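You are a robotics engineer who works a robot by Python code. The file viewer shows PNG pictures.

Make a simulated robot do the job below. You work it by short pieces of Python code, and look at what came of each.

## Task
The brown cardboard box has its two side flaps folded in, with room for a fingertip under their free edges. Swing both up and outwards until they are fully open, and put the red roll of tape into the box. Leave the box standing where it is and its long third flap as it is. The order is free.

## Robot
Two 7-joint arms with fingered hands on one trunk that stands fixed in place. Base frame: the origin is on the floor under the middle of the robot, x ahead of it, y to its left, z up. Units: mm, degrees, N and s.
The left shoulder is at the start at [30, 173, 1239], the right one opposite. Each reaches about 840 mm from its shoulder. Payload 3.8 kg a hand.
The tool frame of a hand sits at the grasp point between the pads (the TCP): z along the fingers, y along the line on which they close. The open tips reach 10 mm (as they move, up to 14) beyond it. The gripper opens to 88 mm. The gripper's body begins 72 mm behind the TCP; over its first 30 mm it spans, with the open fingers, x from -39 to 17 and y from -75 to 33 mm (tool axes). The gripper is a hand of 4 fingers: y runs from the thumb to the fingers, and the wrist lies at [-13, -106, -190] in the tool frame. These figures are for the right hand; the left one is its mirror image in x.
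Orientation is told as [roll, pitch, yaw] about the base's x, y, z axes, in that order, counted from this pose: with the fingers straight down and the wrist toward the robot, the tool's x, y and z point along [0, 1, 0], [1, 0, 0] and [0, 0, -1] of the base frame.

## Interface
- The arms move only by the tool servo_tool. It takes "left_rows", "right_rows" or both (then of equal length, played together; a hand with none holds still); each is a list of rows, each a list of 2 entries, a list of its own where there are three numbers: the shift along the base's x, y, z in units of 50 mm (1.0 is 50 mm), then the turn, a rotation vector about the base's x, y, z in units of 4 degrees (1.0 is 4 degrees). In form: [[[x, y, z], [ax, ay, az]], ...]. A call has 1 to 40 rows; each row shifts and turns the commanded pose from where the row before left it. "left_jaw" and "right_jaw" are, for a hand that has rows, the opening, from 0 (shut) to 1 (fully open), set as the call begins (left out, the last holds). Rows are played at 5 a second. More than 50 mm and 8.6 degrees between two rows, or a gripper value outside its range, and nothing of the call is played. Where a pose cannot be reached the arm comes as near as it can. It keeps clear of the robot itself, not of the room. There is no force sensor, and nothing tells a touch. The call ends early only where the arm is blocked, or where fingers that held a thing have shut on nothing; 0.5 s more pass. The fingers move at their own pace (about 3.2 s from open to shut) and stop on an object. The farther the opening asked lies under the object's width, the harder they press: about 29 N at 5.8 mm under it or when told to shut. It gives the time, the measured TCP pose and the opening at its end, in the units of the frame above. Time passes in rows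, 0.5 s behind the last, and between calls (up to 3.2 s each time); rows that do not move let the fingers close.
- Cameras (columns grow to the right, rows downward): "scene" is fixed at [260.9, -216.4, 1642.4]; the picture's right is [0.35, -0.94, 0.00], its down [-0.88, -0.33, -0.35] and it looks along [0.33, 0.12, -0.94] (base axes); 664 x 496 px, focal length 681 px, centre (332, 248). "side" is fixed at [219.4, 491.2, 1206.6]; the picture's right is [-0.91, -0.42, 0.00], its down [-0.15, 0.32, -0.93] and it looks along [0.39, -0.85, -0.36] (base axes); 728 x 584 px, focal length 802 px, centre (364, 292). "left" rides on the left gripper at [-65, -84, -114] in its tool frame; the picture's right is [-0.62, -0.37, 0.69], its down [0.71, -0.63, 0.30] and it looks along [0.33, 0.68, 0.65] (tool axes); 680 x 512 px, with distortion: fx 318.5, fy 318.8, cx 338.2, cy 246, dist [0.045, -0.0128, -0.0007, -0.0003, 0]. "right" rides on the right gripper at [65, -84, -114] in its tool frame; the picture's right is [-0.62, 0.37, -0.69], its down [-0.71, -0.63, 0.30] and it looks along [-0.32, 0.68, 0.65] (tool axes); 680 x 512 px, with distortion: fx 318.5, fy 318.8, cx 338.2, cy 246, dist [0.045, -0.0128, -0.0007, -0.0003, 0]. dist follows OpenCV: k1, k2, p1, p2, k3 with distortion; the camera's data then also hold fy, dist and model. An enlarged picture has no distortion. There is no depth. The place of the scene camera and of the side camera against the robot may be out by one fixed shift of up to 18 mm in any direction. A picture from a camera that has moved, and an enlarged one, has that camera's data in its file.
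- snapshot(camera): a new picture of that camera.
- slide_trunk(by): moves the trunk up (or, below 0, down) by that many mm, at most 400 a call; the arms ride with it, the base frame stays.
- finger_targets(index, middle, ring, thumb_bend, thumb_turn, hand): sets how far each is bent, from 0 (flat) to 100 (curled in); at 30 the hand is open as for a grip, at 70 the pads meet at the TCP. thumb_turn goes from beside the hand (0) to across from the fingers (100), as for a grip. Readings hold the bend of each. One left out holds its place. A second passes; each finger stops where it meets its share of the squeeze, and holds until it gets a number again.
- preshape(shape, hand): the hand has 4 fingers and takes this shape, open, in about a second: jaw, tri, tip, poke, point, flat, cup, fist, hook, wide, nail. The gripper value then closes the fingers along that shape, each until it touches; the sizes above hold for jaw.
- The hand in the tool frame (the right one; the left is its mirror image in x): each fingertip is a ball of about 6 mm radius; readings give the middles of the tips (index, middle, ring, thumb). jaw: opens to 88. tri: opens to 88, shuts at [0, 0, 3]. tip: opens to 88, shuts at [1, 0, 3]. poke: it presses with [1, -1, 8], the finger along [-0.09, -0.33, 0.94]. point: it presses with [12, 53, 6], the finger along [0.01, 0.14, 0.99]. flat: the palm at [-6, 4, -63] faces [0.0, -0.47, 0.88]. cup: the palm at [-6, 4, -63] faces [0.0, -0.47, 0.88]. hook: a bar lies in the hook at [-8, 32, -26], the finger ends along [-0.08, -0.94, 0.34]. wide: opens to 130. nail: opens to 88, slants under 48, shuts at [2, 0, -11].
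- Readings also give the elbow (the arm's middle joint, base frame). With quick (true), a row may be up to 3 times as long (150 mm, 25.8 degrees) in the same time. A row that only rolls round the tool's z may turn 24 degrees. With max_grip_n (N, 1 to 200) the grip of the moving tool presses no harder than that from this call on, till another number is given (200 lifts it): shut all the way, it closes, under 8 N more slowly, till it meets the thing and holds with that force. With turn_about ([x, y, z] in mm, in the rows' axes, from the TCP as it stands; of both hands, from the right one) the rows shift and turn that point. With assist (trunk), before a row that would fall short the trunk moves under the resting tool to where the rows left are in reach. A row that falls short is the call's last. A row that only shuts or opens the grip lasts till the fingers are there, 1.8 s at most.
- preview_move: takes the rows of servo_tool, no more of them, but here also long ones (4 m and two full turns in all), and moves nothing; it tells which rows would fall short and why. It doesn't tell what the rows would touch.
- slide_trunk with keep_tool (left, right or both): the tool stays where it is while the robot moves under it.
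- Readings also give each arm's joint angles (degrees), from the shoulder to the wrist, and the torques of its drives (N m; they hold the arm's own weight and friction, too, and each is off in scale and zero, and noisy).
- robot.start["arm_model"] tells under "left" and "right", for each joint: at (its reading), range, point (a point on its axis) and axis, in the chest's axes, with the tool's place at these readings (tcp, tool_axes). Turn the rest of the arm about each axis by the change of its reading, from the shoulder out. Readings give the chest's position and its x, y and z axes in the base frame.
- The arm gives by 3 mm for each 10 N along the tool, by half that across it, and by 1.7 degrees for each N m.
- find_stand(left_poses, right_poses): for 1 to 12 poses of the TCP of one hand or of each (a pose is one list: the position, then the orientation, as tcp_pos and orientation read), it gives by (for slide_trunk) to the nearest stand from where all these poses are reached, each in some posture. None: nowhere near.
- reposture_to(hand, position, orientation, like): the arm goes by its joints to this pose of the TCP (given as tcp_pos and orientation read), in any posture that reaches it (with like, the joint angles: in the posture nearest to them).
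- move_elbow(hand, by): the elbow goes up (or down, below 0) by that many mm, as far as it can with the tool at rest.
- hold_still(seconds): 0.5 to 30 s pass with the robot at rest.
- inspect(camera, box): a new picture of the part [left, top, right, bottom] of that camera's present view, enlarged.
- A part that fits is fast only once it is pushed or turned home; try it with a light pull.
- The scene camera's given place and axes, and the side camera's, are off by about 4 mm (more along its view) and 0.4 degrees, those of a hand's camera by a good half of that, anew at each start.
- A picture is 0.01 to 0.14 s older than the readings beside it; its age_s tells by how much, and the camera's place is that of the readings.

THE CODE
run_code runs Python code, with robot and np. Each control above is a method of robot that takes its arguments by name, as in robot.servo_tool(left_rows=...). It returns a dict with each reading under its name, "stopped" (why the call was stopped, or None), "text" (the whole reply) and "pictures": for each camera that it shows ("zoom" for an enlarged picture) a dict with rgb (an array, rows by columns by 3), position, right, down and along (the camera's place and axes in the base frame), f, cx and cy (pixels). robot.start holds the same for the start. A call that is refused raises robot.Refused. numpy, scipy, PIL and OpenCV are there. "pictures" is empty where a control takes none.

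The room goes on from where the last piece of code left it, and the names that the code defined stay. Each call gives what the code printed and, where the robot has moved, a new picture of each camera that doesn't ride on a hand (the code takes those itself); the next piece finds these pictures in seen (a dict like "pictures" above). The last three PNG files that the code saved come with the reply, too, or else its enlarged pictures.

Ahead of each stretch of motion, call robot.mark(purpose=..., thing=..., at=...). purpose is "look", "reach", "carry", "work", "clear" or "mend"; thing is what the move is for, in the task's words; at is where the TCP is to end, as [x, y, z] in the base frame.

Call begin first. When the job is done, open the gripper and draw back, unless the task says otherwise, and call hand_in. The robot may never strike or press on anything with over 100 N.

Request:
begin()

```text
The code runs in /workdir/runs/start0.
clock: 0.0
left_tcp_pos: [551.9, 108.9, 1090.5]
left_orientation: [0.0, 0.0, 0.0]
left_grip_width: 87.5
left_shape: jaw
left_bend: [30.0, 30.0, 30.0, 30.0, 97.0]
left_fingertips: [[-4.8, 49.7, 2.5], [8.5, 49.4, 2.8], [23.0, 50.2, -0.2], [0.7, -49.6, 1.0]]
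left_joint angles: [-38.5, 42.8, -39.6, 108.2, 17.3, 2.2, -8.5]
left_joint torques: [-4.19, -11.14, -0.46, -3.96, -0.09, -0.36, 0.02]
left_elbow: [231.0, 124.1, 1488.4]
right_tcp_pos: [355.7, -348.5, 1082.8]
right_orientation: [0.0, 0.0, 0.0]
right_grip_width: 87.7
right_shape: jaw
right_bend: [30.0, 30.0, 30.0, 30.0, 97.0]
right_fingertips: [[5.7, 48.7, 2.0], [-8.8, 50.1, 3.0], [-22.7, 50.5, 0.2], [0.0, -50.0, 0.8]]
right_joint angles: [57.2, 6.9, 21.4, 137.7, -49.5, -7.4, 7.7]
right_joint torques: [-1.85, -12.46, 3.65, -2.68, -0.06, -0.72, 0.07]
right_elbow: [78.7, -333.1, 1517.8]
trunk travel left (down, up): [-246.0, 344.0]
chest position: [0.2, -1.4, 1239.2]
chest axes: [[1.0, 0.0004, -0.0002], [-0.0004, 1.0, 0.0001], [0.0002, -0.0001, 1.0]]
at 0 s; pictures: scene, side
```

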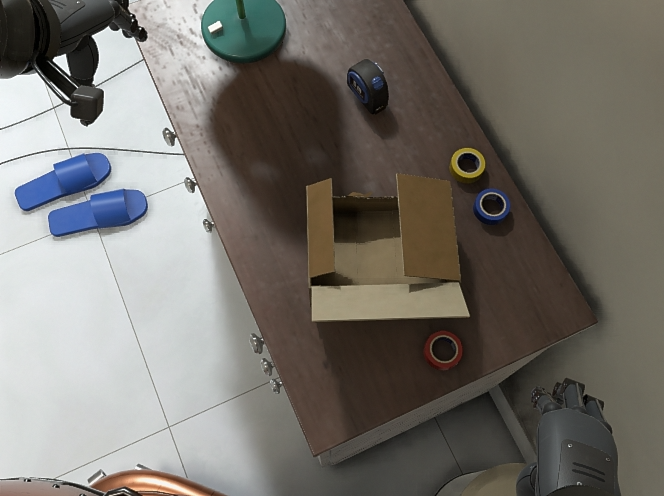

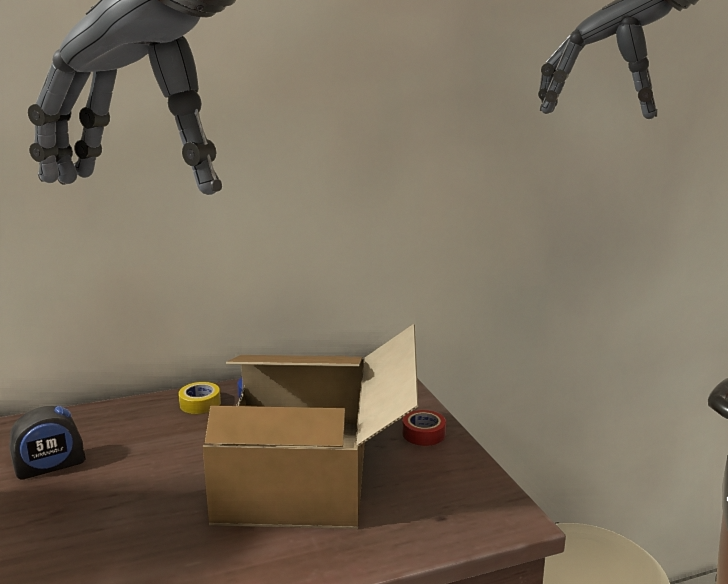

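```python
from PIL import Image
import json
print({k:v for k,v in robot.start.items() if k not in('pictures','text')})
def save(p,name): Image.fromarray(p['rgb']).save(name)
r1=robot.inspect(camera='scene',box=[280,150,520,390]); z1=r1['pictures']['zoom']; save(z1,'z1.png')
r2=robot.inspect(camera='side',box=[170,300,470,545]); z2=r2['pictures']['zoom']; save(z2,'z2.png')
print(r1['text']); print({k:v for k,v in z1.items() if k!='rgb'}, z1['rgb'].shape)
print({k:v for k,v in z2.items() if k!='rgb'}, z2['rgb'].shape)
```

```text
{'stopped': None, 'clock': 0.0, 'left_tcp_pos': [551.9, 108.9, 1090.5], 'left_orientation': [0.0, 0.0, 0.0], 'left_grip_width': 87.5, 'left_shape': 'jaw', 'left_bend': [30.0, 30.0, 30.0, 30.0, 97.0], 'left_fingertips': [[-4.8, 49.7, 2.5], [8.5, 49.4, 2.8], [23.0, 50.2, -0.2], [0.7, -49.6, 1.0]], 'left_joint angles': [-38.5, 42.8, -39.6, 108.2, 17.3, 2.2, -8.5], 'left_joint torques': [-4.19, -11.14, -0.46, -3.96, -0.09, -0.36, 0.02], 'left_elbow': [231.0, 124.1, 1488.4], 'right_tcp_pos': [355.7, -348.5, 1082.8], 'right_orientation': [0.0, 0.0, 0.0], 'right_grip_width': 87.7, 'right_shape': 'jaw', 'right_bend': [30.0, 30.0, 30.0, 30.0, 97.0], 'right_fingertips': [[5.7, 48.7, 2.0], [-8.8, 50.1, 3.0], [-22.7, 50.5, 0.2], [0.0, -50.0, 0.8]], 'right_joint angles': [57.2, 6.9, 21.4, 137.7, -49.5, -7.4, 7.7], 'right_joint torques': [-1.85, -12.46, 3.65, -2.68, -0.06, -0.72, 0.07], 'right_elbow': [78.7, -333.1, 1517.8], 'trunk travel left (down, up)': [-246.0, 344.0], 'chest position': [0.2, -1.4, 1239.2], 'chest axes': [[1.0, 0.0004, -0.0002], [-0.0004, 1.0, 0.0001], [0.0002, -0.0001, 1.0]], 'arm_model': {'left': {'at': [-38.54, 42.8, -39.6, 108.22, 17.25, 2.16, -8.5], 'range': [[-129.0, 129.0], [-84.0, 118.0], [-147.0, 147.0], [2.0, 147.0], [-164.0, 164.0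], [-115.0, 115.0], [-172.0, 172.0]], 'point': [[29.7, 119.3, -148.3], [29.7, 173.6, 0.3], [81.1, 159.4, 81.0], [230.8, 125.0, 250.1], [318.1, 120.2, 198.4], [445.9, 121.3, 41.4], [488.0, 121.3, -14.5]], 'axis': [[-0.0002, 0.343, 0.9394], [0.6231, 0.7348, -0.2681], [-0.5313, 0.146, -0.8346], [0.1141, 0.9884, 0.1002], [-0.6313, -0.0057, 0.7755], [-0.1185, 0.9889, -0.0892], [-0.602, -0.0001, 0.7985]], 'slides': [False, False, False, False, False, False, False], 'tcp': [551.8, 108.7, -148.4], 'tool_axes': [[-0.0005, 1.0, -0.0002], [1.0, 0.0005, 0.0002], [0.0002, -0.0002, -1.0]]}, 'right': {'at': [57.18, 6.95, 21.4, 137.74, -49.46, -7.41, 7.66], 'range': [[-129.0, 129.0], [-84.0, 118.0], [-147.0, 147.0], [2.0, 147.0], [-164.0, 164.0], [-115.0, 115.0], [-172.0, 172.0]], 'point': [[29.7, -119.1, -148.3], [29.7, -173.3, 0.3], [36.0, -215.5, 87.1], [79.4, -331.8, 278.9], [149.3, -357.1, 209.6], [249.5, -360.6, 33.8], [291.6, -360.6, -22.1]], 'axis': [[0.0002, 0.3428, -0.9394], [0.8404, 0.5091, 0.186], [0.0653, -0.4358, 0.8977], [0.5861, 0.7449, 0.3189], [0.4948, -0.0173, -0.8689], [-0.1067, 0.991, -0.0805], [0.6019, 0.0, -0.7986]], 'slides': [False, False, False, False, False, False, False], 'tcp': [355.4, -348.0, -156.0], 'tool_axes': [[-0.0002, 1.0, -0.0002], [1.0, 0.0002, 0.0001], [0.0001, -0.0002, -1.0]]}}}
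2.07 times; it has an f, cx and cy of its own
{'position': array([ 260.9, -216.4, 1642.4]), 'right': array([ 0.348 , -0.9375,  0.    ]), 'down': array([-0.8794, -0.3264, -0.3466]), 'along': array([ 0.325 ,  0.1206, -0.938 ]), 'f': 1408.2, 'cx': 191.5, 'cy': 202.5, 'age_s': 0.075} (496, 664, 3)
{'position': array([ 219.4,  491.2, 1206.6]), 'right': array([-0.9075, -0.42  ,  0.    ]), 'down': array([-0.15  ,  0.3241, -0.9341]), 'along': array([ 0.3923, -0.8477, -0.3571]), 'f': 1912.3, 'cx': 468.9, 'cy': -19.1, 'age_s': 0.093} (584, 728, 3)
at 0 s; pictures: z1.png, z2.png
```

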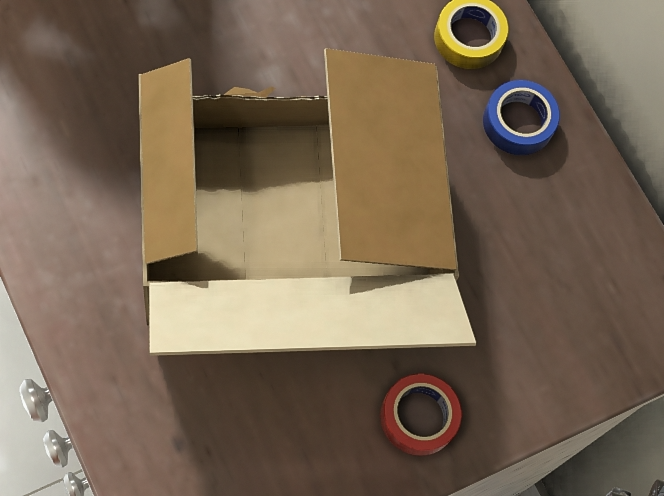

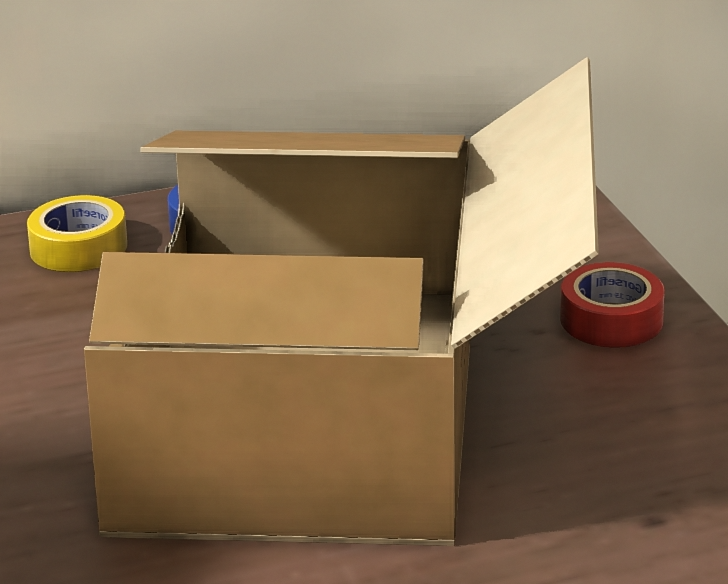

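```python
L0=robot.snapshot(camera='left')['pictures']['left']; save(L0,'L0.png')
R0=robot.snapshot(camera='right')['pictures']['right']; save(R0,'R0.png')
print({k:v for k,v in L0.items() if k!='rgb'});print({k:v for k,v in R0.items() if k!='rgb'})
```

```text
{'position': array([ 468.5,   44.5, 1203.8]), 'right': array([-0.369 , -0.6202, -0.6922]), 'down': array([-0.6304,  0.7143, -0.3041]), 'along': array([ 0.683 ,  0.3242, -0.6546]), 'f': 318.5, 'cx': 338.2, 'cy': 246.0, 'fy': 318.8, 'dist': array([ 0.045 , -0.0128, -0.0007, -0.0003,  0.    ]), 'model': 'radial', 'age_s': 0.083}
{'position': array([ 272.6, -283.9, 1196.4]), 'right': array([ 0.3672, -0.6193,  0.6941]), 'down': array([-0.6298, -0.7145, -0.3044]), 'along': array([ 0.6845, -0.3254, -0.6524]), 'f': 318.5, 'cx': 338.2, 'cy': 246.0, 'fy': 318.8, 'dist': array([ 0.045 , -0.0128, -0.0007, -0.0003,  0.    ]), 'model': 'radial', 'age_s': 0.087}
at 0 s; pictures: L0.png, R0.png
```

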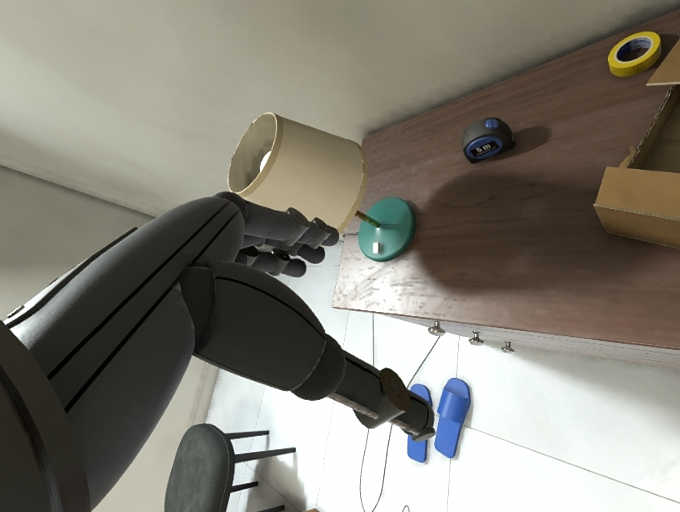

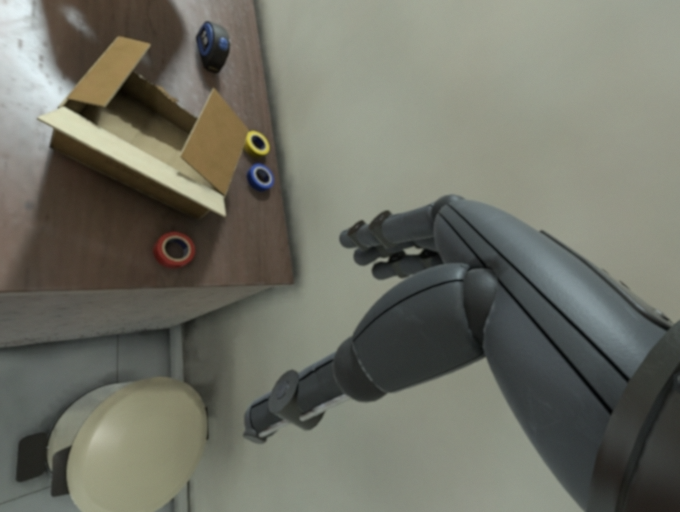

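```python
import cv2
np.set_printoptions(precision=1,suppress=True)
def ray(p,uv):
    u,v=uv
    if 'dist' in p and p.get('dist') is not None:
        K=np.array([[p['f'],0,p['cx']],[0,p.get('fy',p['f']),p['cy']],[0,0,1]])
        x,y=cv2.undistortPoints(np.array([[[u,v]]],float),K,np.array(p['dist']))[0,0]
    else:
        x=(u-p['cx'])/p['f'];y=(v-p['cy'])/p['f']
    d=np.array(p['along'])+x*np.array(p['right'])+y*np.array(p['down'])
    return np.array(p['position'],float),d/np.linalg.norm(d)
def tri(*obs):
    A=np.zeros((3,3));b=np.zeros(3);rs=[ray(p,uv) for p,uv in obs]
    for o,d in rs:
        M=np.eye(3)-np.outer(d,d);A+=M;b+=M@o
    X=np.linalg.solve(A,b)
    return X,np.array([np.linalg.norm(np.cross(X-o,d)) for o,d in rs])
def onz(p,uv,z):
    o,d=ray(p,uv);return o+d*(z-o[2])/d[2]
def proj(p,X):
    X=np.atleast_2d(np.array(X,float))-np.array(p['position'])
    c=np.stack([X@np.array(p['right']),X@np.array(p['down']),X@np.array(p['along'])],1)
    if p.get('dist') is not None:
        K=np.array([[p['f'],0,p['cx']],[0,p.get('fy',p['f']),p['cy']],[0,0,1]])
        return cv2.projectPoints(c,np.zeros(3),np.zeros(3),K,np.array(p['dist']))[0][:,0]
    return np.stack([p['cx']+p['f']*c[:,0]/c[:,2],p['cy']+p['f']*c[:,1]/c[:,2]],1)
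S0=robot.start['pictures']['scene'];D0=robot.start['pictures']['side']
pts={'Lfree_far':((190,58),(103,252),(151,43)),'Lfree_near':((197,250),(422,258),(106,107)),'Lh_far':((139,74),(90,342),(118,37)),'Lh_near':((147,263),(419,348),(67,98)),
'Rfree_far':((325,48),(141,148),(214,88)),'Rfree_near':((340,260),(458,152),(181,155)),'Rh_far':((436,64),(176,131),(248,128)),'Rh_near':((455,269),(464,135),(225,194)),
'long_L':((150,353),(597,253),(38,118)),'long_R':((476,345),(588,58),(225,216)),'longh_L':((149,283),(452,346),(62,106)),'longh_R':((455,275),(470,140),(223,196)),
'red':((422,411),(613,286),(175,248)),'yellow':((472,24),(76,214),(258,142))}
P={}
for k,(a,b,c) in pts.items():
    X,e=tri((z1,a),(z2,b));X3,e3=tri((z1,a),(z2,b),(R0,c));P[k]=X
    print(k,X,e,X3,e3, proj(R0,X)[0]-c)
```

```text
Lfree_far [641.9 -73.9 822.3] [3.8 3.8] [644.7 -76.5 821.5] [6.  2.8 4.3] [-7.  -2.6]
Lfree_near [ 520.9 -123.8  822.8] [3.9 3.9] [ 523.7 -126.9  821.4] [6.4 2.7 4.6] [-9.6 -3.4]
Lh_far [628.6 -42.9 800.8] [3.4 3.4] [631.7 -46.1 798.1] [5.6 3.1 4. ] [-7.3 -5.6]
Lh_near [508.7 -95.  800.2] [3.6 3.6] [511.1 -97.1 799.3] [5.7 2.2 4.1] [-8.8 -1.8]
Rfree_far [ 676.8 -153.8  827. ] [3.9 3.9] [ 678.9 -156.3  826. ] [5.3 3.4 3.3] [-4.3 -2.4]
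Rfree_near [ 543.9 -208.1  828.3] [4.4 4.4] [ 545.9 -210.1  828.6] [6.2 3.1 4.1] [-6.2 -0.2]
Rh_far [ 705.5 -224.5  799.2] [4.1 4.1] [ 706.1 -224.6  800.5] [5.2 3.3 2.5] [-1.9  1.4]
Rh_near [ 573.  -277.3  800.8] [4.6 4.6] [ 574.4 -278.4  801.6] [6.  3.5 3.4] [-3.9  0.8]
long_L [ 445.3 -122.7  843.6] [3.5 3.5] [ 448.  -125.3  842.7] [6.2 1.8 4.9] [-13.1  -2.1]
long_R [ 517.2 -299.   843.4] [4.7 4.7] [ 518.2 -299.4  844.3] [5.8 3.8 2.5] [-2.9  1.4]
longh_L [ 496.9 -100.9  800.8] [3.8 3.8] [ 499.3 -103.1  799.9] [5.9 2.4 4.2] [-9.2 -1.9]
longh_R [ 570.3 -278.6  798.1] [4.6 4.6] [ 571.5 -279.2  799.1] [6.  3.5 3.1] [-3.2  1.3]
red [ 498.1 -290.6  728.1] [4.5 4.5] [ 499.3 -290.9  728.8] [5.8 3.3 2.8] [-2.8  1.6]
yellow [ 782.6 -240.3  728.4] [4.3 4.3] [ 784.4 -242.6  727.3] [5.1 4.1 2.7] [-2.3 -1.4]
at 0 s; pictures: none, as the robot has not moved
```

```python
z3=robot.inspect(camera='right',box=[20,10,310,280])['pictures']['zoom']; save(z3,'z3.png')
z4=robot.inspect(camera='left',box=[440,20,680,260])['pictures']['zoom']; save(z4,'z4.png')
print({k:v for k,v in z3.items() if k!='rgb'});print({k:v for k,v in z4.items() if k!='rgb'})
```

```text
{'position': array([ 272.6, -283.9, 1196.4]), 'right': array([ 0.4, -0.6,  0.7]), 'down': array([-0.6, -0.7, -0.3]), 'along': array([ 0.7, -0.3, -0.7]), 'f': 617.7, 'cx': 665.6, 'cy': 447.4, 'age_s': 0.087}
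{'position': array([ 468.5,   44.5, 1203.8]), 'right': array([-0.4, -0.6, -0.7]), 'down': array([-0.6,  0.7, -0.3]), 'along': array([ 0.7,  0.3, -0.7]), 'f': 696.7, 'cx': -79.9, 'cy': 482.6, 'age_s': 0.083}
at 0 s; pictures: z3.png, z4.png
```

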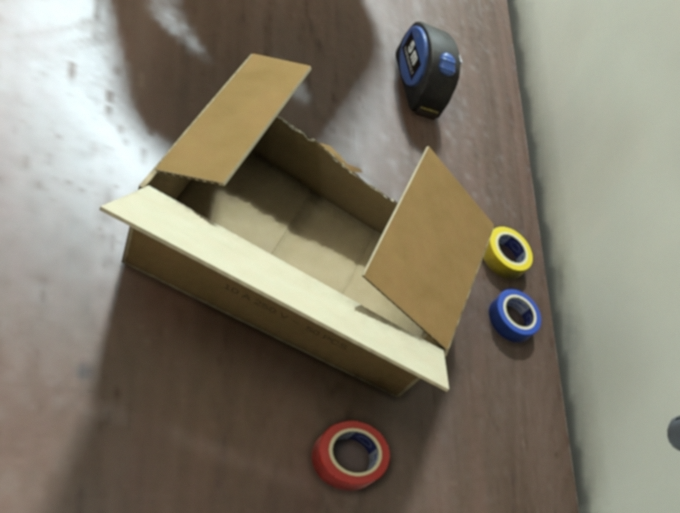

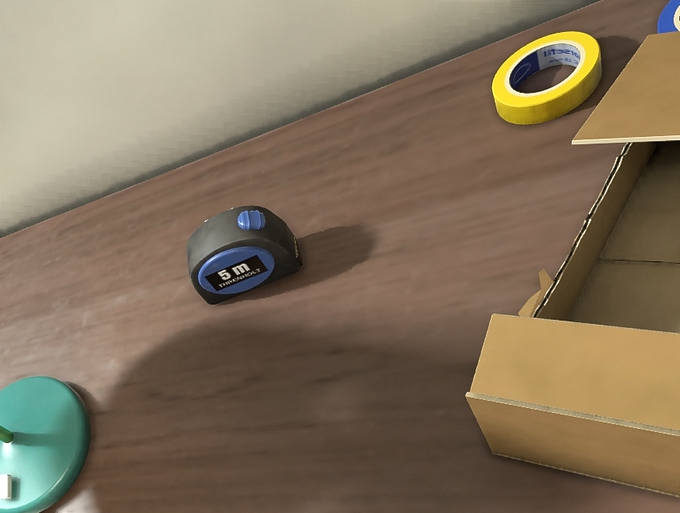

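```python
z5=robot.inspect(camera='scene',box=[500,360,640,465])['pictures']['zoom']; save(z5,'z5.png')
z6=robot.inspect(camera='side',box=[510,0,700,150])['pictures']['zoom']; save(z6,'z6.png')
z7=robot.inspect(camera='side',box=[0,0,260,210])['pictures']['zoom']; save(z7,'z7.png')
from scipy.spatial.transform import Rotation as Rot
B0=np.array([[0,1,0],[1,0,0],[0,0,-1]],float).T
def Rm(o): return Rot.from_euler('xyz',o,degrees=True).as_matrix()@B0
def tips(r,h): return np.array(r[h+'_tcp_pos'])+np.array(r[h+'_fingertips'])@Rm(r[h+'_orientation']).T
def draw(p,Xs,name,lines=None):
    im=np.ascontiguousarray(p['rgb'].copy())
    for uv in proj(p,Xs): cv2.circle(im,(int(round(uv[0])),int(round(uv[1]))),3,(0,255,0),1)
    Image.fromarray(im).save(name)
draw(z5,tips(robot.start,'right'),'z5.png');draw(z6,tips(robot.start,'right'),'z6.png');draw(z7,tips(robot.start,'left'),'z7.png')
print(proj(z5,tips(robot.start,'right')),proj(z6,tips(robot.start,'right')),proj(z7,tips(robot.start,'left')))
```

```text
[[179.  103.6]
 [260.9 126.2]
 [345.4 149.8]
 [ 63.7 686.2]] [[120.6 445.7]
 [127.6 441.7]
 [138.6 424.4]
 [507.9 462.5]] [[222.4 503.3]
 [181.6 516.8]
 [129.1 517. ]
 [560.4 546.3]]
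at 0 s; pictures: z5.png, z6.png, z7.png
```

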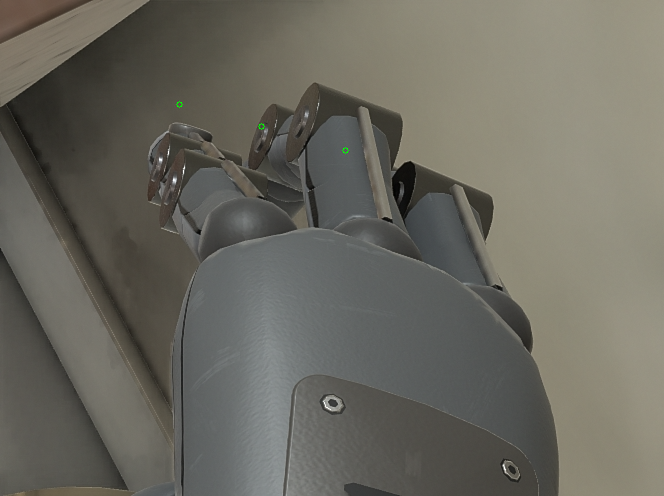

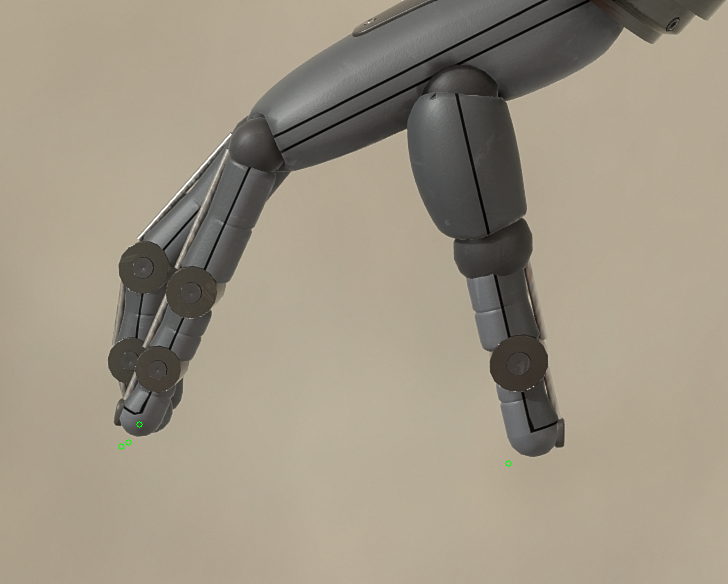

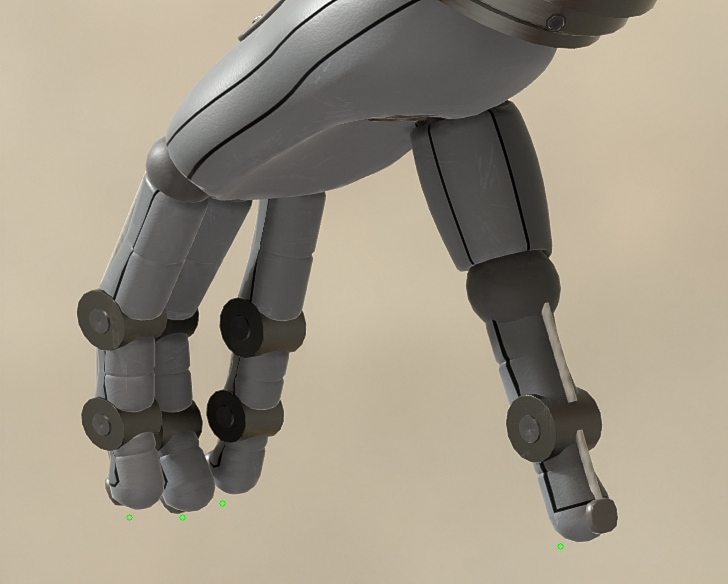

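```python
from scipy.optimize import least_squares
obs=[]
for k,(a,b,c) in pts.items():
    obs+= [(k,'scene',z1,a),(k,'side',z2,b)]
for k,uv in dict(Lfree_far=(311,66),Lfree_near=(224,184),Lh_far=(251,54),Lh_near=(157,169),Rfree_far=(428,147),Rfree_near=(363,275),Rh_far=(494,224),Rh_near=(446,348),long_L=(101,208),long_R=(448,390),longh_L=(149,186),longh_R=(444,351),red=(355,452),yellow=(512,249),blue=(521,313),bNL=(123,262)).items(): obs.append((k,'right',z3,uv))
for k,uv in dict(Lfree_far=(492,314),Lh_far=(470,392),Rfree_far=(572,141),Rh_far=(648,36),yellow=(546,68),bFL=(492,454)).items(): obs.append((k,'left',z4,uv))
obs+=[('bFL','side',z2,(99,537)),('bNL','side',z2,(454,545)),('blue','scene',z1,(524,113))]
tr=tips(robot.start,'right');tl=tips(robot.start,'left')
known=[(tr[0],'side',z6,(143,413)),(tr[3],'side',z6,(531,433)),(tl[0],'side',z7,(238,470)),(tl[1],'side',z7,(188,486)),(tl[2],'side',z7,(136,484)),(tl[3],'side',z7,(578,513)),(tr[0],'scene',z5,(180,158))]
names=sorted({o[0] for o in obs});cams=['scene','side','right','left']
def corr(p,c):
    q=dict(p);R=Rot.from_rotvec(np.radians(c[3:6])).as_matrix()
    q['position']=np.array(p['position'])+c[:3]
    for k in('right','down','along'): q[k]=R@np.array(p[k])
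    return q
def unpack(x):
    C={c:x[6*i:6*i+6].copy() for i,c in enumerate(cams)};s=x[24:27]
    C['scene'][:3]+=s;C['side'][:3]+=s
    return C,{n:x[27+3*i:30+3*i] for i,n in enumerate(names)}
def res(x):
    C,X=unpack(x);r=[]
    for k,c,p,uv in obs: r+=list((proj(corr(p,C[c]),X[k])[0]-uv)/1.3)
    for Y,c,p,uv in known: r+=list((proj(corr(p,C[c]),Y)[0]-uv)/(5 if c=='side' else 12))
    for i,c in enumerate(cams):
        s=1 if i<2 else .55
        r+=list(x[6*i:6*i+3]/(3*s))+list(x[6*i+3:6*i+6]/(.3*s))
    r+=list(x[24:27]/9)
    return np.array(r)
x0=np.concatenate([np.zeros(27)]+[tri(*[(p,uv) for k,c,p,uv in obs if k==n])[0] for n in names])
sol=least_squares(res,x0,loss='soft_l1');C,X=unpack(sol.x)
np.set_printoptions(precision=2)
print(C,sol.x[24:27],np.sqrt(np.mean(res(sol.x)**2)))
np.set_printoptions(precision=1)
cov=np.linalg.inv(sol.jac.T@sol.jac);sd=np.sqrt(np.diag(cov))
for i,n in enumerate(names): print(n,X[n],sd[27+3*i:30+3*i])
cS=lambda p:corr(p,C['scene']);cD=lambda p:corr(p,C['side'])
```

```text
{'scene': array([10.74,  1.89, -8.05, -0.16, -0.15, -0.03]), 'side': array([ 9.79, -1.19, -8.13, -0.  ,  0.11, -0.33]), 'right': array([-0.26, -0.  , -0.67,  0.04,  0.08,  0.09]), 'left': array([ 0.8 ,  0.42,  0.15,  0.1 , -0.09,  0.05])} [ 9.88  0.33 -7.76] 0.42119232208551816
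Lfree_far [650.5 -75.7 815.4] [1.4 1.4 1.7]
Lfree_near [ 529.7 -125.6  815.4] [1.1 1.4 1.5]
Lh_far [637.5 -45.4 793.3] [1.3 1.4 1.8]
Lh_near [517.4 -96.2 793.2] [1.1 1.4 1.6]
Rfree_far [ 685.3 -156.1  819.9] [1.5 1.5 1.8]
Rfree_near [ 552.6 -209.8  821. ] [1.2 1.5 1.6]
Rh_far [ 713.9 -226.1  792.5] [1.8 1.8 2.1]
Rh_near [ 581.3 -278.7  793.8] [1.4 1.7 1.9]
bFL [638.9 -43.1 701.3] [1.6 1.6 2.4]
bNL [ 504.  -100.2  700.7] [1.3 1.5 2. ]
blue [ 735.7 -297.6  722.5] [4.  2.1 6. ]
long_L [ 454.1 -124.1  836.1] [1.  1.3 1.3]
long_R [ 525.6 -300.3  836.2] [1.2 1.6 1.7]
longh_L [ 506.  -102.8  793.2] [1.1 1.4 1.5]
longh_R [ 578.7 -279.9  791.2] [1.4 1.7 2. ]
red [ 506.6 -292.3  720.5] [1.3 1.8 2.2]
yellow [ 791.  -243.9  720.9] [2.4 2.1 2.8]
at 0 s; pictures: none, as the robot has not moved
```

```python
un=lambda v:np.array(v,float)/np.linalg.norm(v)
a=un(sum([X['Lfree_far']-X['Lfree_near'],X['Lh_far']-X['Lh_near'],X['Rfree_far']-X['Rfree_near'],X['Rh_far']-X['Rh_near']])*[1,1,0])
print('yaw',np.degrees(np.arctan2(a[1],a[0])), np.degrees(np.arctan2(*(X['long_L']-X['long_R'])[[1,0]]))-90)
b=np.cross([0,0,1],a);ez=np.array([0,0,1.])
O=(X['bFL']+X['bNL']+X['Rh_far']+X['Rh_near'])/4;O[2]=0
RB=np.stack([a,b,ez],1)
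tob=lambda P:(np.array(P)-O)@RB
tow=lambda q:O+np.array(q,float)@RB.T
print(O)
for n in names: print(n,tob(X[n]))
for s in 'LR':
    d=(tob(X[s+'free_far'])+tob(X[s+'free_near'])-tob(X[s+'h_far'])-tob(X[s+'h_near']))/2
    print(s,d,np.hypot(d[1],d[2]),np.degrees(np.arctan2(d[2],abs(d[1]))))
S=cS(S0);D=cD(D0)
for uv in[(597,322),(314,457),(404,0),(128,5)]: Y=onz(S,uv,701);print('table',Y,tob(Y))
print('lamp',onz(S,(243,20),725),'measure',onz(S,(368,86),740),tob(onz(S,(368,86),740)))
z8=robot.inspect(camera='scene',box=[400,310,490,390])['pictures']['zoom']; save(z8,'z8.png')
z9=robot.inspect(camera='side',box=[370,380,480,470])['pictures']['zoom']; save(z9,'z9.png')
print(z8['f'],z9['f'])
```

```text
yaw 22.254444642447478 22.103597717637044
[ 609.5 -162.     0. ]
Lfree_far [ 70.6  64.4 815.4]
Lfree_near [-60.   64.  815.4]
Lh_far [ 70.   97.3 793.3]
Lh_near [-60.3  95.8 793.2]
Rfree_far [ 72.4 -23.2 819.9]
Rfree_near [-70.8 -22.7 821. ]
Rh_far [ 72.3 -98.8 792.5]
Rh_near [-70.3 -97.3 793.8]
bFL [ 72.2  99.  701.3]
bNL [-74.2  97.1 700.7]
blue [  65.4 -173.2  722.5]
long_L [-129.5   93.9  836.1]
long_R [-130.   -96.2  836.2]
longh_L [-73.4  94.  793.2]
longh_R [-73.2 -97.4 791.2]
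red [-144.6  -81.6  720.5]
yellow [ 136.9 -144.5  720.9]
L [  0.4 -32.4  22.1] 39.20396642350203 34.39242666430706
R [-0.2 75.1 27.3] 79.92001553225278 19.968858380147008
table [ 623.6 -485.1  701. ] [-109.4 -304.4  701. ]
table [ 315.2 -176.7  701. ] [-278.    97.8  701. ]
table [1059.3  -55.9  701. ] [456.4 -72.1 701. ]
table [886.7 375.8 701. ] [460.2 392.8 701. ]
lamp [909.3 172.5 725. ] measure [852.2 -61.7 740. ] [262.5   0.9 740. ]
4224.5 5205.8
at 0 s; pictures: z8.png, z9.png
```

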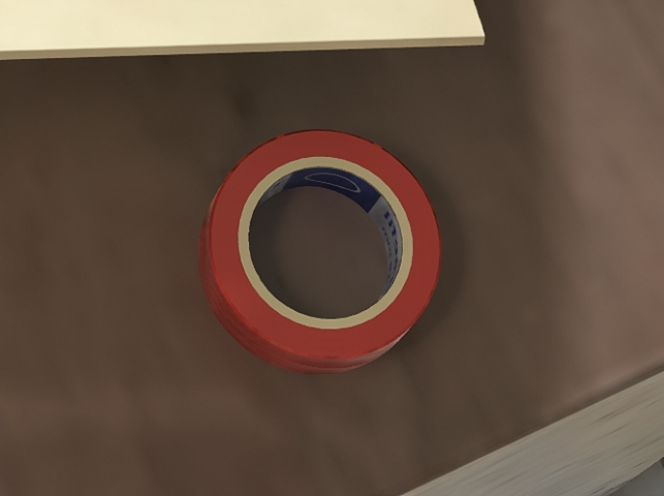

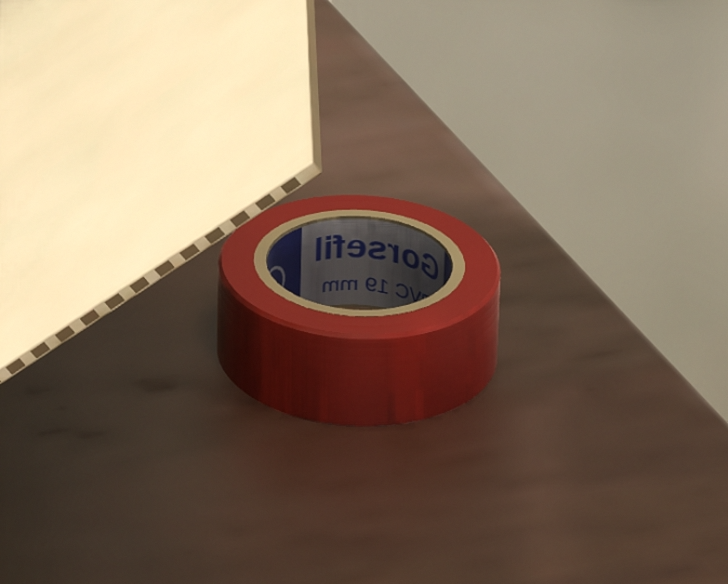

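```python
def rv(ax,deg): return Rot.from_rotvec(un(ax)*np.radians(deg)).as_matrix()
def eul(R): return Rot.from_matrix(R@B0.T).as_euler('xyz',degrees=True)
YAW=np.degrees(np.arctan2(a[1],a[0]))
def Rbox(roll,pitch,yaw):
    # yaw from box axis a; pitch>0 raises the wrist; roll>0 leans the hand to +b (finger points to -b)
    return rv(a,-roll)@rv(ez,YAW+yaw)@rv([0,1,0],pitch)@B0
def pose_tip(q,R,t): return tow(q)-R@np.array(t,float),R
def pl(p): return [float(v) for v in p[0]]+[float(v) for v in eul(p[1])]
for t,pit in (([12,88,-33],40),([12,52,0],20)):
    ps=[pose_tip([0,-15,810],Rbox(35,pit,-20),t),pose_tip([0,-38,795],Rbox(35,pit,-20),t),pose_tip([0,-95,858],Rbox(25,pit,-20),t),pose_tip([0,-165,795],Rbox(10,pit,-10),t),
        pose_tip([0,55,810],Rbox(-28,pit,0),t),pose_tip([0,125,798],Rbox(0,pit,0),t),
        (tow([-145,-82,711]),Rbox(0,0,0)),(tow([10,0,714]),Rbox(0,0,0))]
    for p in ps:
        w=p[0]+p[1]@[-13,-106,-190];print(np.array(pl(p)),'wrist',w,np.linalg.norm(w-[30,-173,1239]))
    print(robot.find_stand(right_poses=[pl(p) for p in ps])['text'])
# tape
Z8=cS(z8);Z9=cD(z9)
print(tri((Z8,(325.5,243)),(Z9,(360,264))))
print(np.linalg.norm(onz(Z8,(210,243),720)-onz(Z8,(440,243),720)),np.linalg.norm(onz(Z9,(219,265),720)-onz(Z9,(500,265),720)))
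```

```text
[ 521.6 -178.   824.7  -35.6   22.1  -16.8] wrist [ 514.8  -71.5 1014.8] 543.7190254617644
[ 530.3 -199.2  809.7  -35.6   22.1  -16.8] wrist [523.5 -92.8 999.8] 554.2893484479551
[ 553.1 -254.8  878.3  -26.8   28.2  -13. ] wrist [ 559.4 -180.4 1083.1] 551.9111756042457
[ 585.9 -340.3  825.2  -12.5   37.6    4.4] wrist [ 614.5 -309.7 1039.1] 632.6950629877955
[ 516.3 -168.1  832.    34.8   34.6   43.8] wrist [ 596.5 -256.1 1014.6] 614.9488846860867
[484.7 -91.  829.3   0.   40.   22.3] wrist [ 527.5  -87.5 1043. ] 541.5281920032025
[ 506.4 -292.8  711.     0.     0.    22.3] wrist [ 413.2 -345.   901. ] 539.1431078214174
[ 618.8 -158.2  714.     0.     0.    22.3] wrist [ 525.6 -210.4  904. ] 599.3722798714434
by: None
[ 563.4 -181.3  821.5  -32.8    5.5   -5.2] wrist [482.6 -81.6 997.6] 521.028624563598
[ 572.1 -202.6  806.5  -32.8    5.5   -5.2] wrist [ 491.3 -102.8  982.6] 532.4075763979744
[ 594.5 -257.4  871.8  -23.8   10.    -4. ] wrist [ 526.  -187.7 1066.7] 525.3165720690771
[ 625.6 -333.9  813.1  -10.4   18.     8.9] wrist [ 580.4 -319.4 1025.8] 608.1099333176008
[ 550.6 -147.2  820.1   29.5   17.6   32. ] wrist [ 561.1 -264.2 1003.6] 588.0802802953376
[521.5 -75.9 815.8   0.   20.   22.3] wrist [ 494.4 -101.1 1030.6] 514.0678794877989
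[ 506.4 -292.8  711.     0.     0.    22.3] wrist [ 413.2 -345.   901. ] 539.1431078214174
[ 618.8 -158.2  714.     0.     0.    22.3] wrist [ 525.6 -210.4  904. ] 599.3722798714434
by: -200.0
(array([ 506.9, -293. ,  719.1]), array([0.1, 0.1]))
50.38588521042081 50.886324894667425
at 0 s; pictures: scene, side
```

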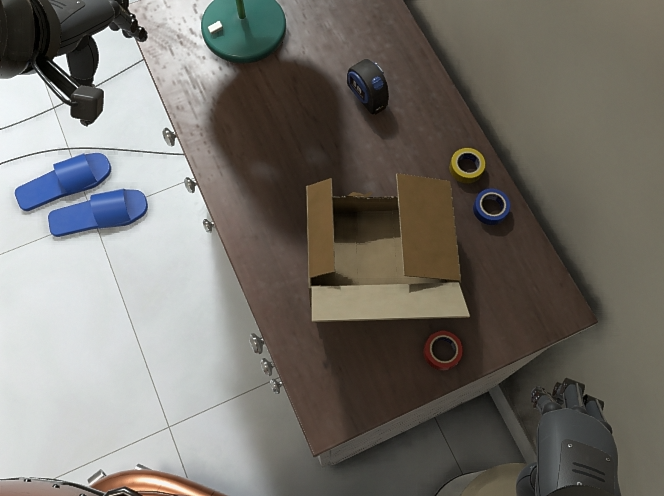

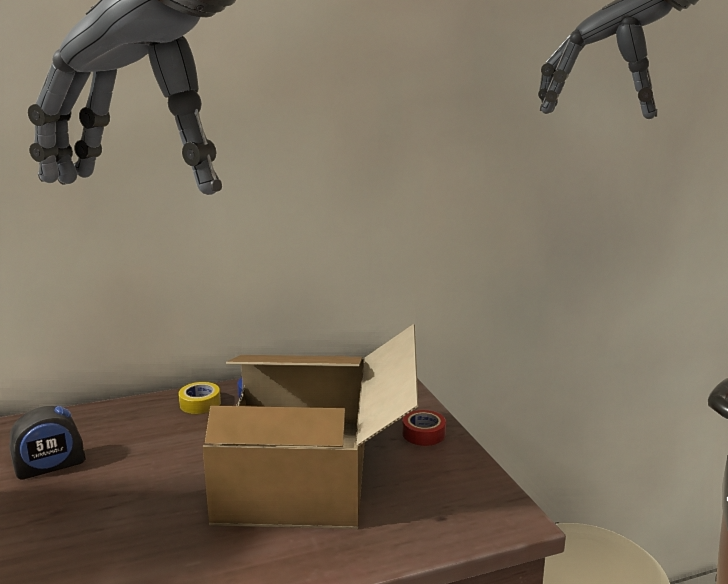

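```python
AM=robot.start['arm_model']
def fk(h,q,chest=np.array([0,0,1239.])):
    m=AM[h];R=np.eye(3);t=np.zeros(3);pts_=[]
    for i in range(7):
        p=np.array(m['point'][i]);pts_.append(R@p+t+chest)
        Ri=rv(m['axis'][i],q[i]-m['at'][i]);t=t+R@(p-Ri@p);R=R@Ri
    return R@np.array(m['tcp'])+t+chest,R@np.array(m['tool_axes']).T,np.array(pts_)
for e in (2,10,20,30,40,50,60,80):
    q=list(AM['right']['at']);q[3]=e;_,_,pp=fk('right',q);print(e,np.linalg.norm(pp[5]-pp[1]))
def ik(h,p,R,q0,dz=0):
    rg=np.array(AM[h]['range']);ch=np.array([0,0,1239.+dz])
    def f(q):
        P_,R_,_=fk(h,q,ch);return np.concatenate([P_-p,np.degrees(Rot.from_matrix(R_@R.T).as_rotvec())*3,(q-q0)*.02])
    s=least_squares(f,np.clip(q0,rg[:,0]+.1,rg[:,1]-.1),bounds=(rg[:,0],rg[:,1]));return s.x,np.linalg.norm(s.fun[:6])
t,pit=[12,88,-33],35
ps=[pose_tip([0,-15,810],Rbox(35,pit,-20),t),pose_tip([0,-38,795],Rbox(35,pit,-20),t),pose_tip([0,-95,858],Rbox(25,pit,-20),t),pose_tip([0,-165,795],Rbox(15,pit-8,-20),t),
    pose_tip([0,55,810],Rbox(-28,pit,0),t),pose_tip([0,125,798],Rbox(0,pit,0),t),
    (tow([-145,-82,711]),Rbox(0,0,0)),(tow([10,0,714]),Rbox(0,0,0))]
for dz in(-100,-160):
    q=np.array(AM['right']['at'])
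    for p in ps:
        q,e=ik('right',*p,q,dz);print(dz,q,round(e,1),fk('right',q,np.array([0,0,1239+dz]))[2][3])
for p in ps: print(robot.find_stand(right_poses=[pl(p)])['text'])
# lamp shade and wall from the left hand camera
Lc=corr(L0,C['left']);Rc=corr(R0,C['right'])
print('lamp base',tri((S,(243,20)),(Lc,(382,226))))
print('wall foot',onz(Rc,(186,340),80),onz(Rc,(191,500),80),onz(S,(502,385),80),onz(S,(538,455),80))
```

```text
2 621.1708440996116
10 623.8627679942999
20 622.9600675307514
30 617.3237187435268
40 606.9968247672125
50 592.0583793645569
60 572.6227023995472
80 520.8884924765439
-100 [  16.5   72.5   31.9   88.5   74.6  -76.1 -110.9] 0.1 [ 338.5 -264.1 1179.1]
-100 [  18.3   73.7   30.7   85.8   73.2  -73.6 -113. ] 0.0 [ 337.3 -271.9 1168.7]
-100 [  27.3   64.5   39.2   82.3   85.   -69.4 -132.8] 0.0 [ 309.  -324.4 1205.4]
-100 [  37.7   72.1   40.5   70.5   84.9  -53.3 -147.5] 0.0 [ 292.9 -362.7 1148.6]
-100 [  46.4   98.    85.6   70.6   90.1  -86.4 -172. ] 19.0 [ 275.3 -351.1 1024. ]
-100 [  37.4   96.2   75.5   88.2   71.   -89.7 -148.6] 0.0 [ 304.3 -315.3 1041.2]
-100 [  73.8   93.2   64.1   91.8   60.8  -35.5 -172. ] 0.0 [ 150.  -443.  1005.2]
-100 [  46.3  102.    67.5   69.5   57.3  -38.9 -163.5] 0.0 [ 269.4 -336.7  994.2]
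-160 [ -8.3  58.3  -0.3  92.2 -78.2  54.7  65.8] 0.0 [ 319.5 -181.7 1224.6]
-160 [ -5.9  59.9  -1.4  90.2 -79.6  52.6  64.7] 0.0 [ 324.9 -190.4 1212.6]
-160 [  6.   50.4   7.4  83.6 -66.5  53.4  39.1] 0.0 [ 299.4 -256.9 1239. ]
-160 [ 20.9  57.4  11.4  74.5 -64.5  39.7  25.7] 0.0 [ 303.5 -313.9 1181.6]
-160 [ 31.5  68.8  41.3  66.6 -36.   67.1 -11.5] 0.0 [ 306.4 -338.2 1116.8]
-160 [ 12.1  58.5  28.2  90.8 -59.8  52.3  26.9] 0.0 [ 318.  -263.7 1197.1]
-160 [  62.5   68.9   45.2   99.2 -115.7   19.4   31.7] 0.0 [ 195.1 -452.3 1075.9]
-160 [  38.4   81.4   47.    77.8 -110.    28.5   33.2] 0.0 [ 298.6 -350.4 1040.3]
by: -100.0
by: -100.0
by: -100.0
by: -200.0
by: -200.0
by: -100.0
by: -100.0
by: -200.0
lamp base (array([909. , 172.7, 726.3]), array([0.8, 0.8]))
wall foot [ 613.1 -534.5   80. ] [ 300.  -841.8   80. ] [ 638.4 -495.4   80. ] [ 518.6 -609.8   80. ]
at 0 s; pictures: scene, side
```

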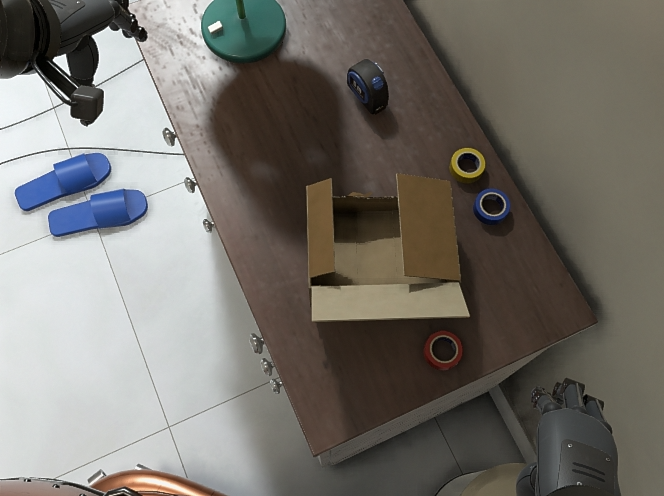

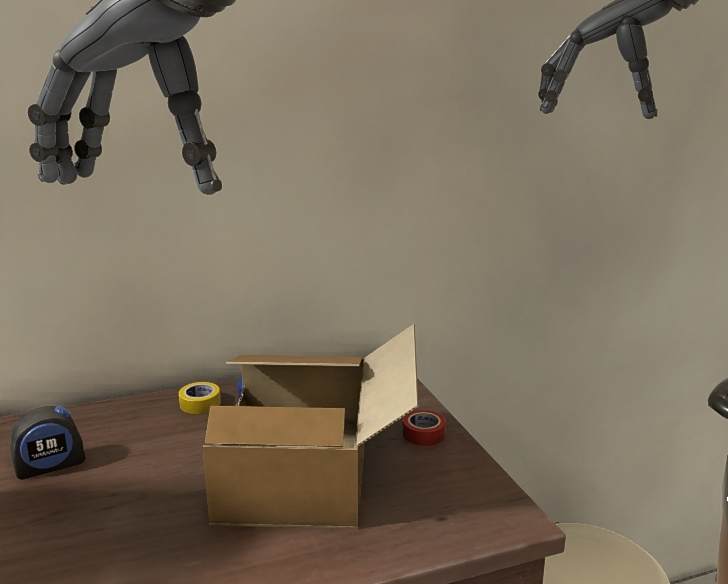

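```python
robot.mark(purpose='reach',thing='right side flap of the box',at=[545,-190,815])
r=robot.slide_trunk(by=-180,keep_tool='left');print(r['text'])
r=robot.preshape(shape='point',hand='right');print(r['text'])
c=proj(D,np.array(r['right_tcp_pos'])+[-25,0,70])[0]
bx=[max(0,c[0]-115),max(0,c[1]-92),min(728,c[0]+115),c[1]+92]
za=robot.inspect(camera='side',box=[int(v) for v in bx])['pictures']['zoom'];draw(cD(za),tips(r,'right'),'za.png')
save(robot.snapshot(camera='right')['pictures']['right'],'R1.png')
```

```text
clock: 3.2
left_tcp_pos: [553.1, 108.1, 1091.9]
left_orientation: [0.0, 0.0, 0.0]
left_grip_width: 87.5
left_shape: jaw
left_bend: [30.0, 30.0, 30.0, 30.0, 97.0]
left_fingertips: [[-4.8, 49.7, 2.5], [8.5, 49.4, 2.8], [23.0, 50.2, -0.2], [0.7, -49.6, 1.0]]
left_joint angles: [-59.2, 33.8, -61.3, 94.2, 11.2, 32.1, -2.1]
left_joint torques: [-2.95, -7.17, -0.69, -4.94, 0.0, -0.47, -0.02]
left_elbow: [158.9, 120.9, 1351.9]
right_tcp_pos: [356.1, -347.9, 903.6]
right_orientation: [0.0, 0.0, 0.0]
right_grip_width: 87.6
right_shape: jaw
right_bend: [30.0, 30.0, 30.0, 30.0, 97.0]
right_fingertips: [[5.7, 48.7, 2.0], [-8.8, 50.1, 3.0], [-22.7, 50.5, 0.2], [0.0, -50.0, 0.8]]
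right_joint angles: [57.1, 7.0, 21.3, 137.7, -49.7, -7.5, 7.8]
right_joint torques: [-2.12, -11.86, 3.49, -2.42, 0.01, -0.81, 0.03]
right_elbow: [79.7, -332.8, 1336.9]
trunk travel left (down, up): [-66.0, 524.0]
chest position: [0.5, 0.4, 1058.8]
chest axes: [[1.0, 0.0, -0.0002], [0.0, 1.0, 0.0001], [0.0002, -0.0001, 1.0]]
clock: 4.8
left_tcp_pos: [553.0, 108.7, 1089.4]
left_orientation: [0.0, 0.0, 0.0]
left_grip_width: 87.5
left_shape: jaw
left_bend: [30.0, 30.0, 30.0, 30.0, 97.0]
left_fingertips: [[-4.8, 49.7, 2.5], [8.5, 49.4, 2.8], [23.0, 50.2, -0.2], [0.7, -49.6, 1.0]]
left_joint angles: [-59.1, 33.8, -61.2, 94.3, 11.2, 32.1, -2.1]
left_joint torques: [-3.59, -7.58, -0.96, -5.02, -0.06, -0.38, 0.04]
left_elbow: [158.9, 120.9, 1351.9]
right_tcp_pos: [355.9, -348.1, 903.3]
right_orientation: [0.0, 0.0, 0.0]
right_grip_width: 0.1
right_shape: point
right_bend: [28.0, 98.0, 96.0, 97.0, 57.0]
right_fingertips: [[10.9, 50.1, 1.6], [-8.4, -5.7, -46.4], [-20.9, -9.2, -46.8], [15.6, 28.8, -23.5]]
right_joint angles: [57.1, 7.0, 21.2, 137.7, -49.6, -7.5, 7.7]
right_joint torques: [-1.95, -12.55, 3.89, -2.48, -0.06, -0.66, 0.08]
right_elbow: [79.7, -332.8, 1336.9]
trunk travel left (down, up): [-66.0, 524.0]
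chest position: [0.5, 0.4, 1058.8]
chest axes: [[1.0, 0.0, -0.0002], [0.0, 1.0, 0.0001], [0.0002, -0.0001, 1.0]]
at 5 s; pictures: scene, side, za.png, R1.png
```

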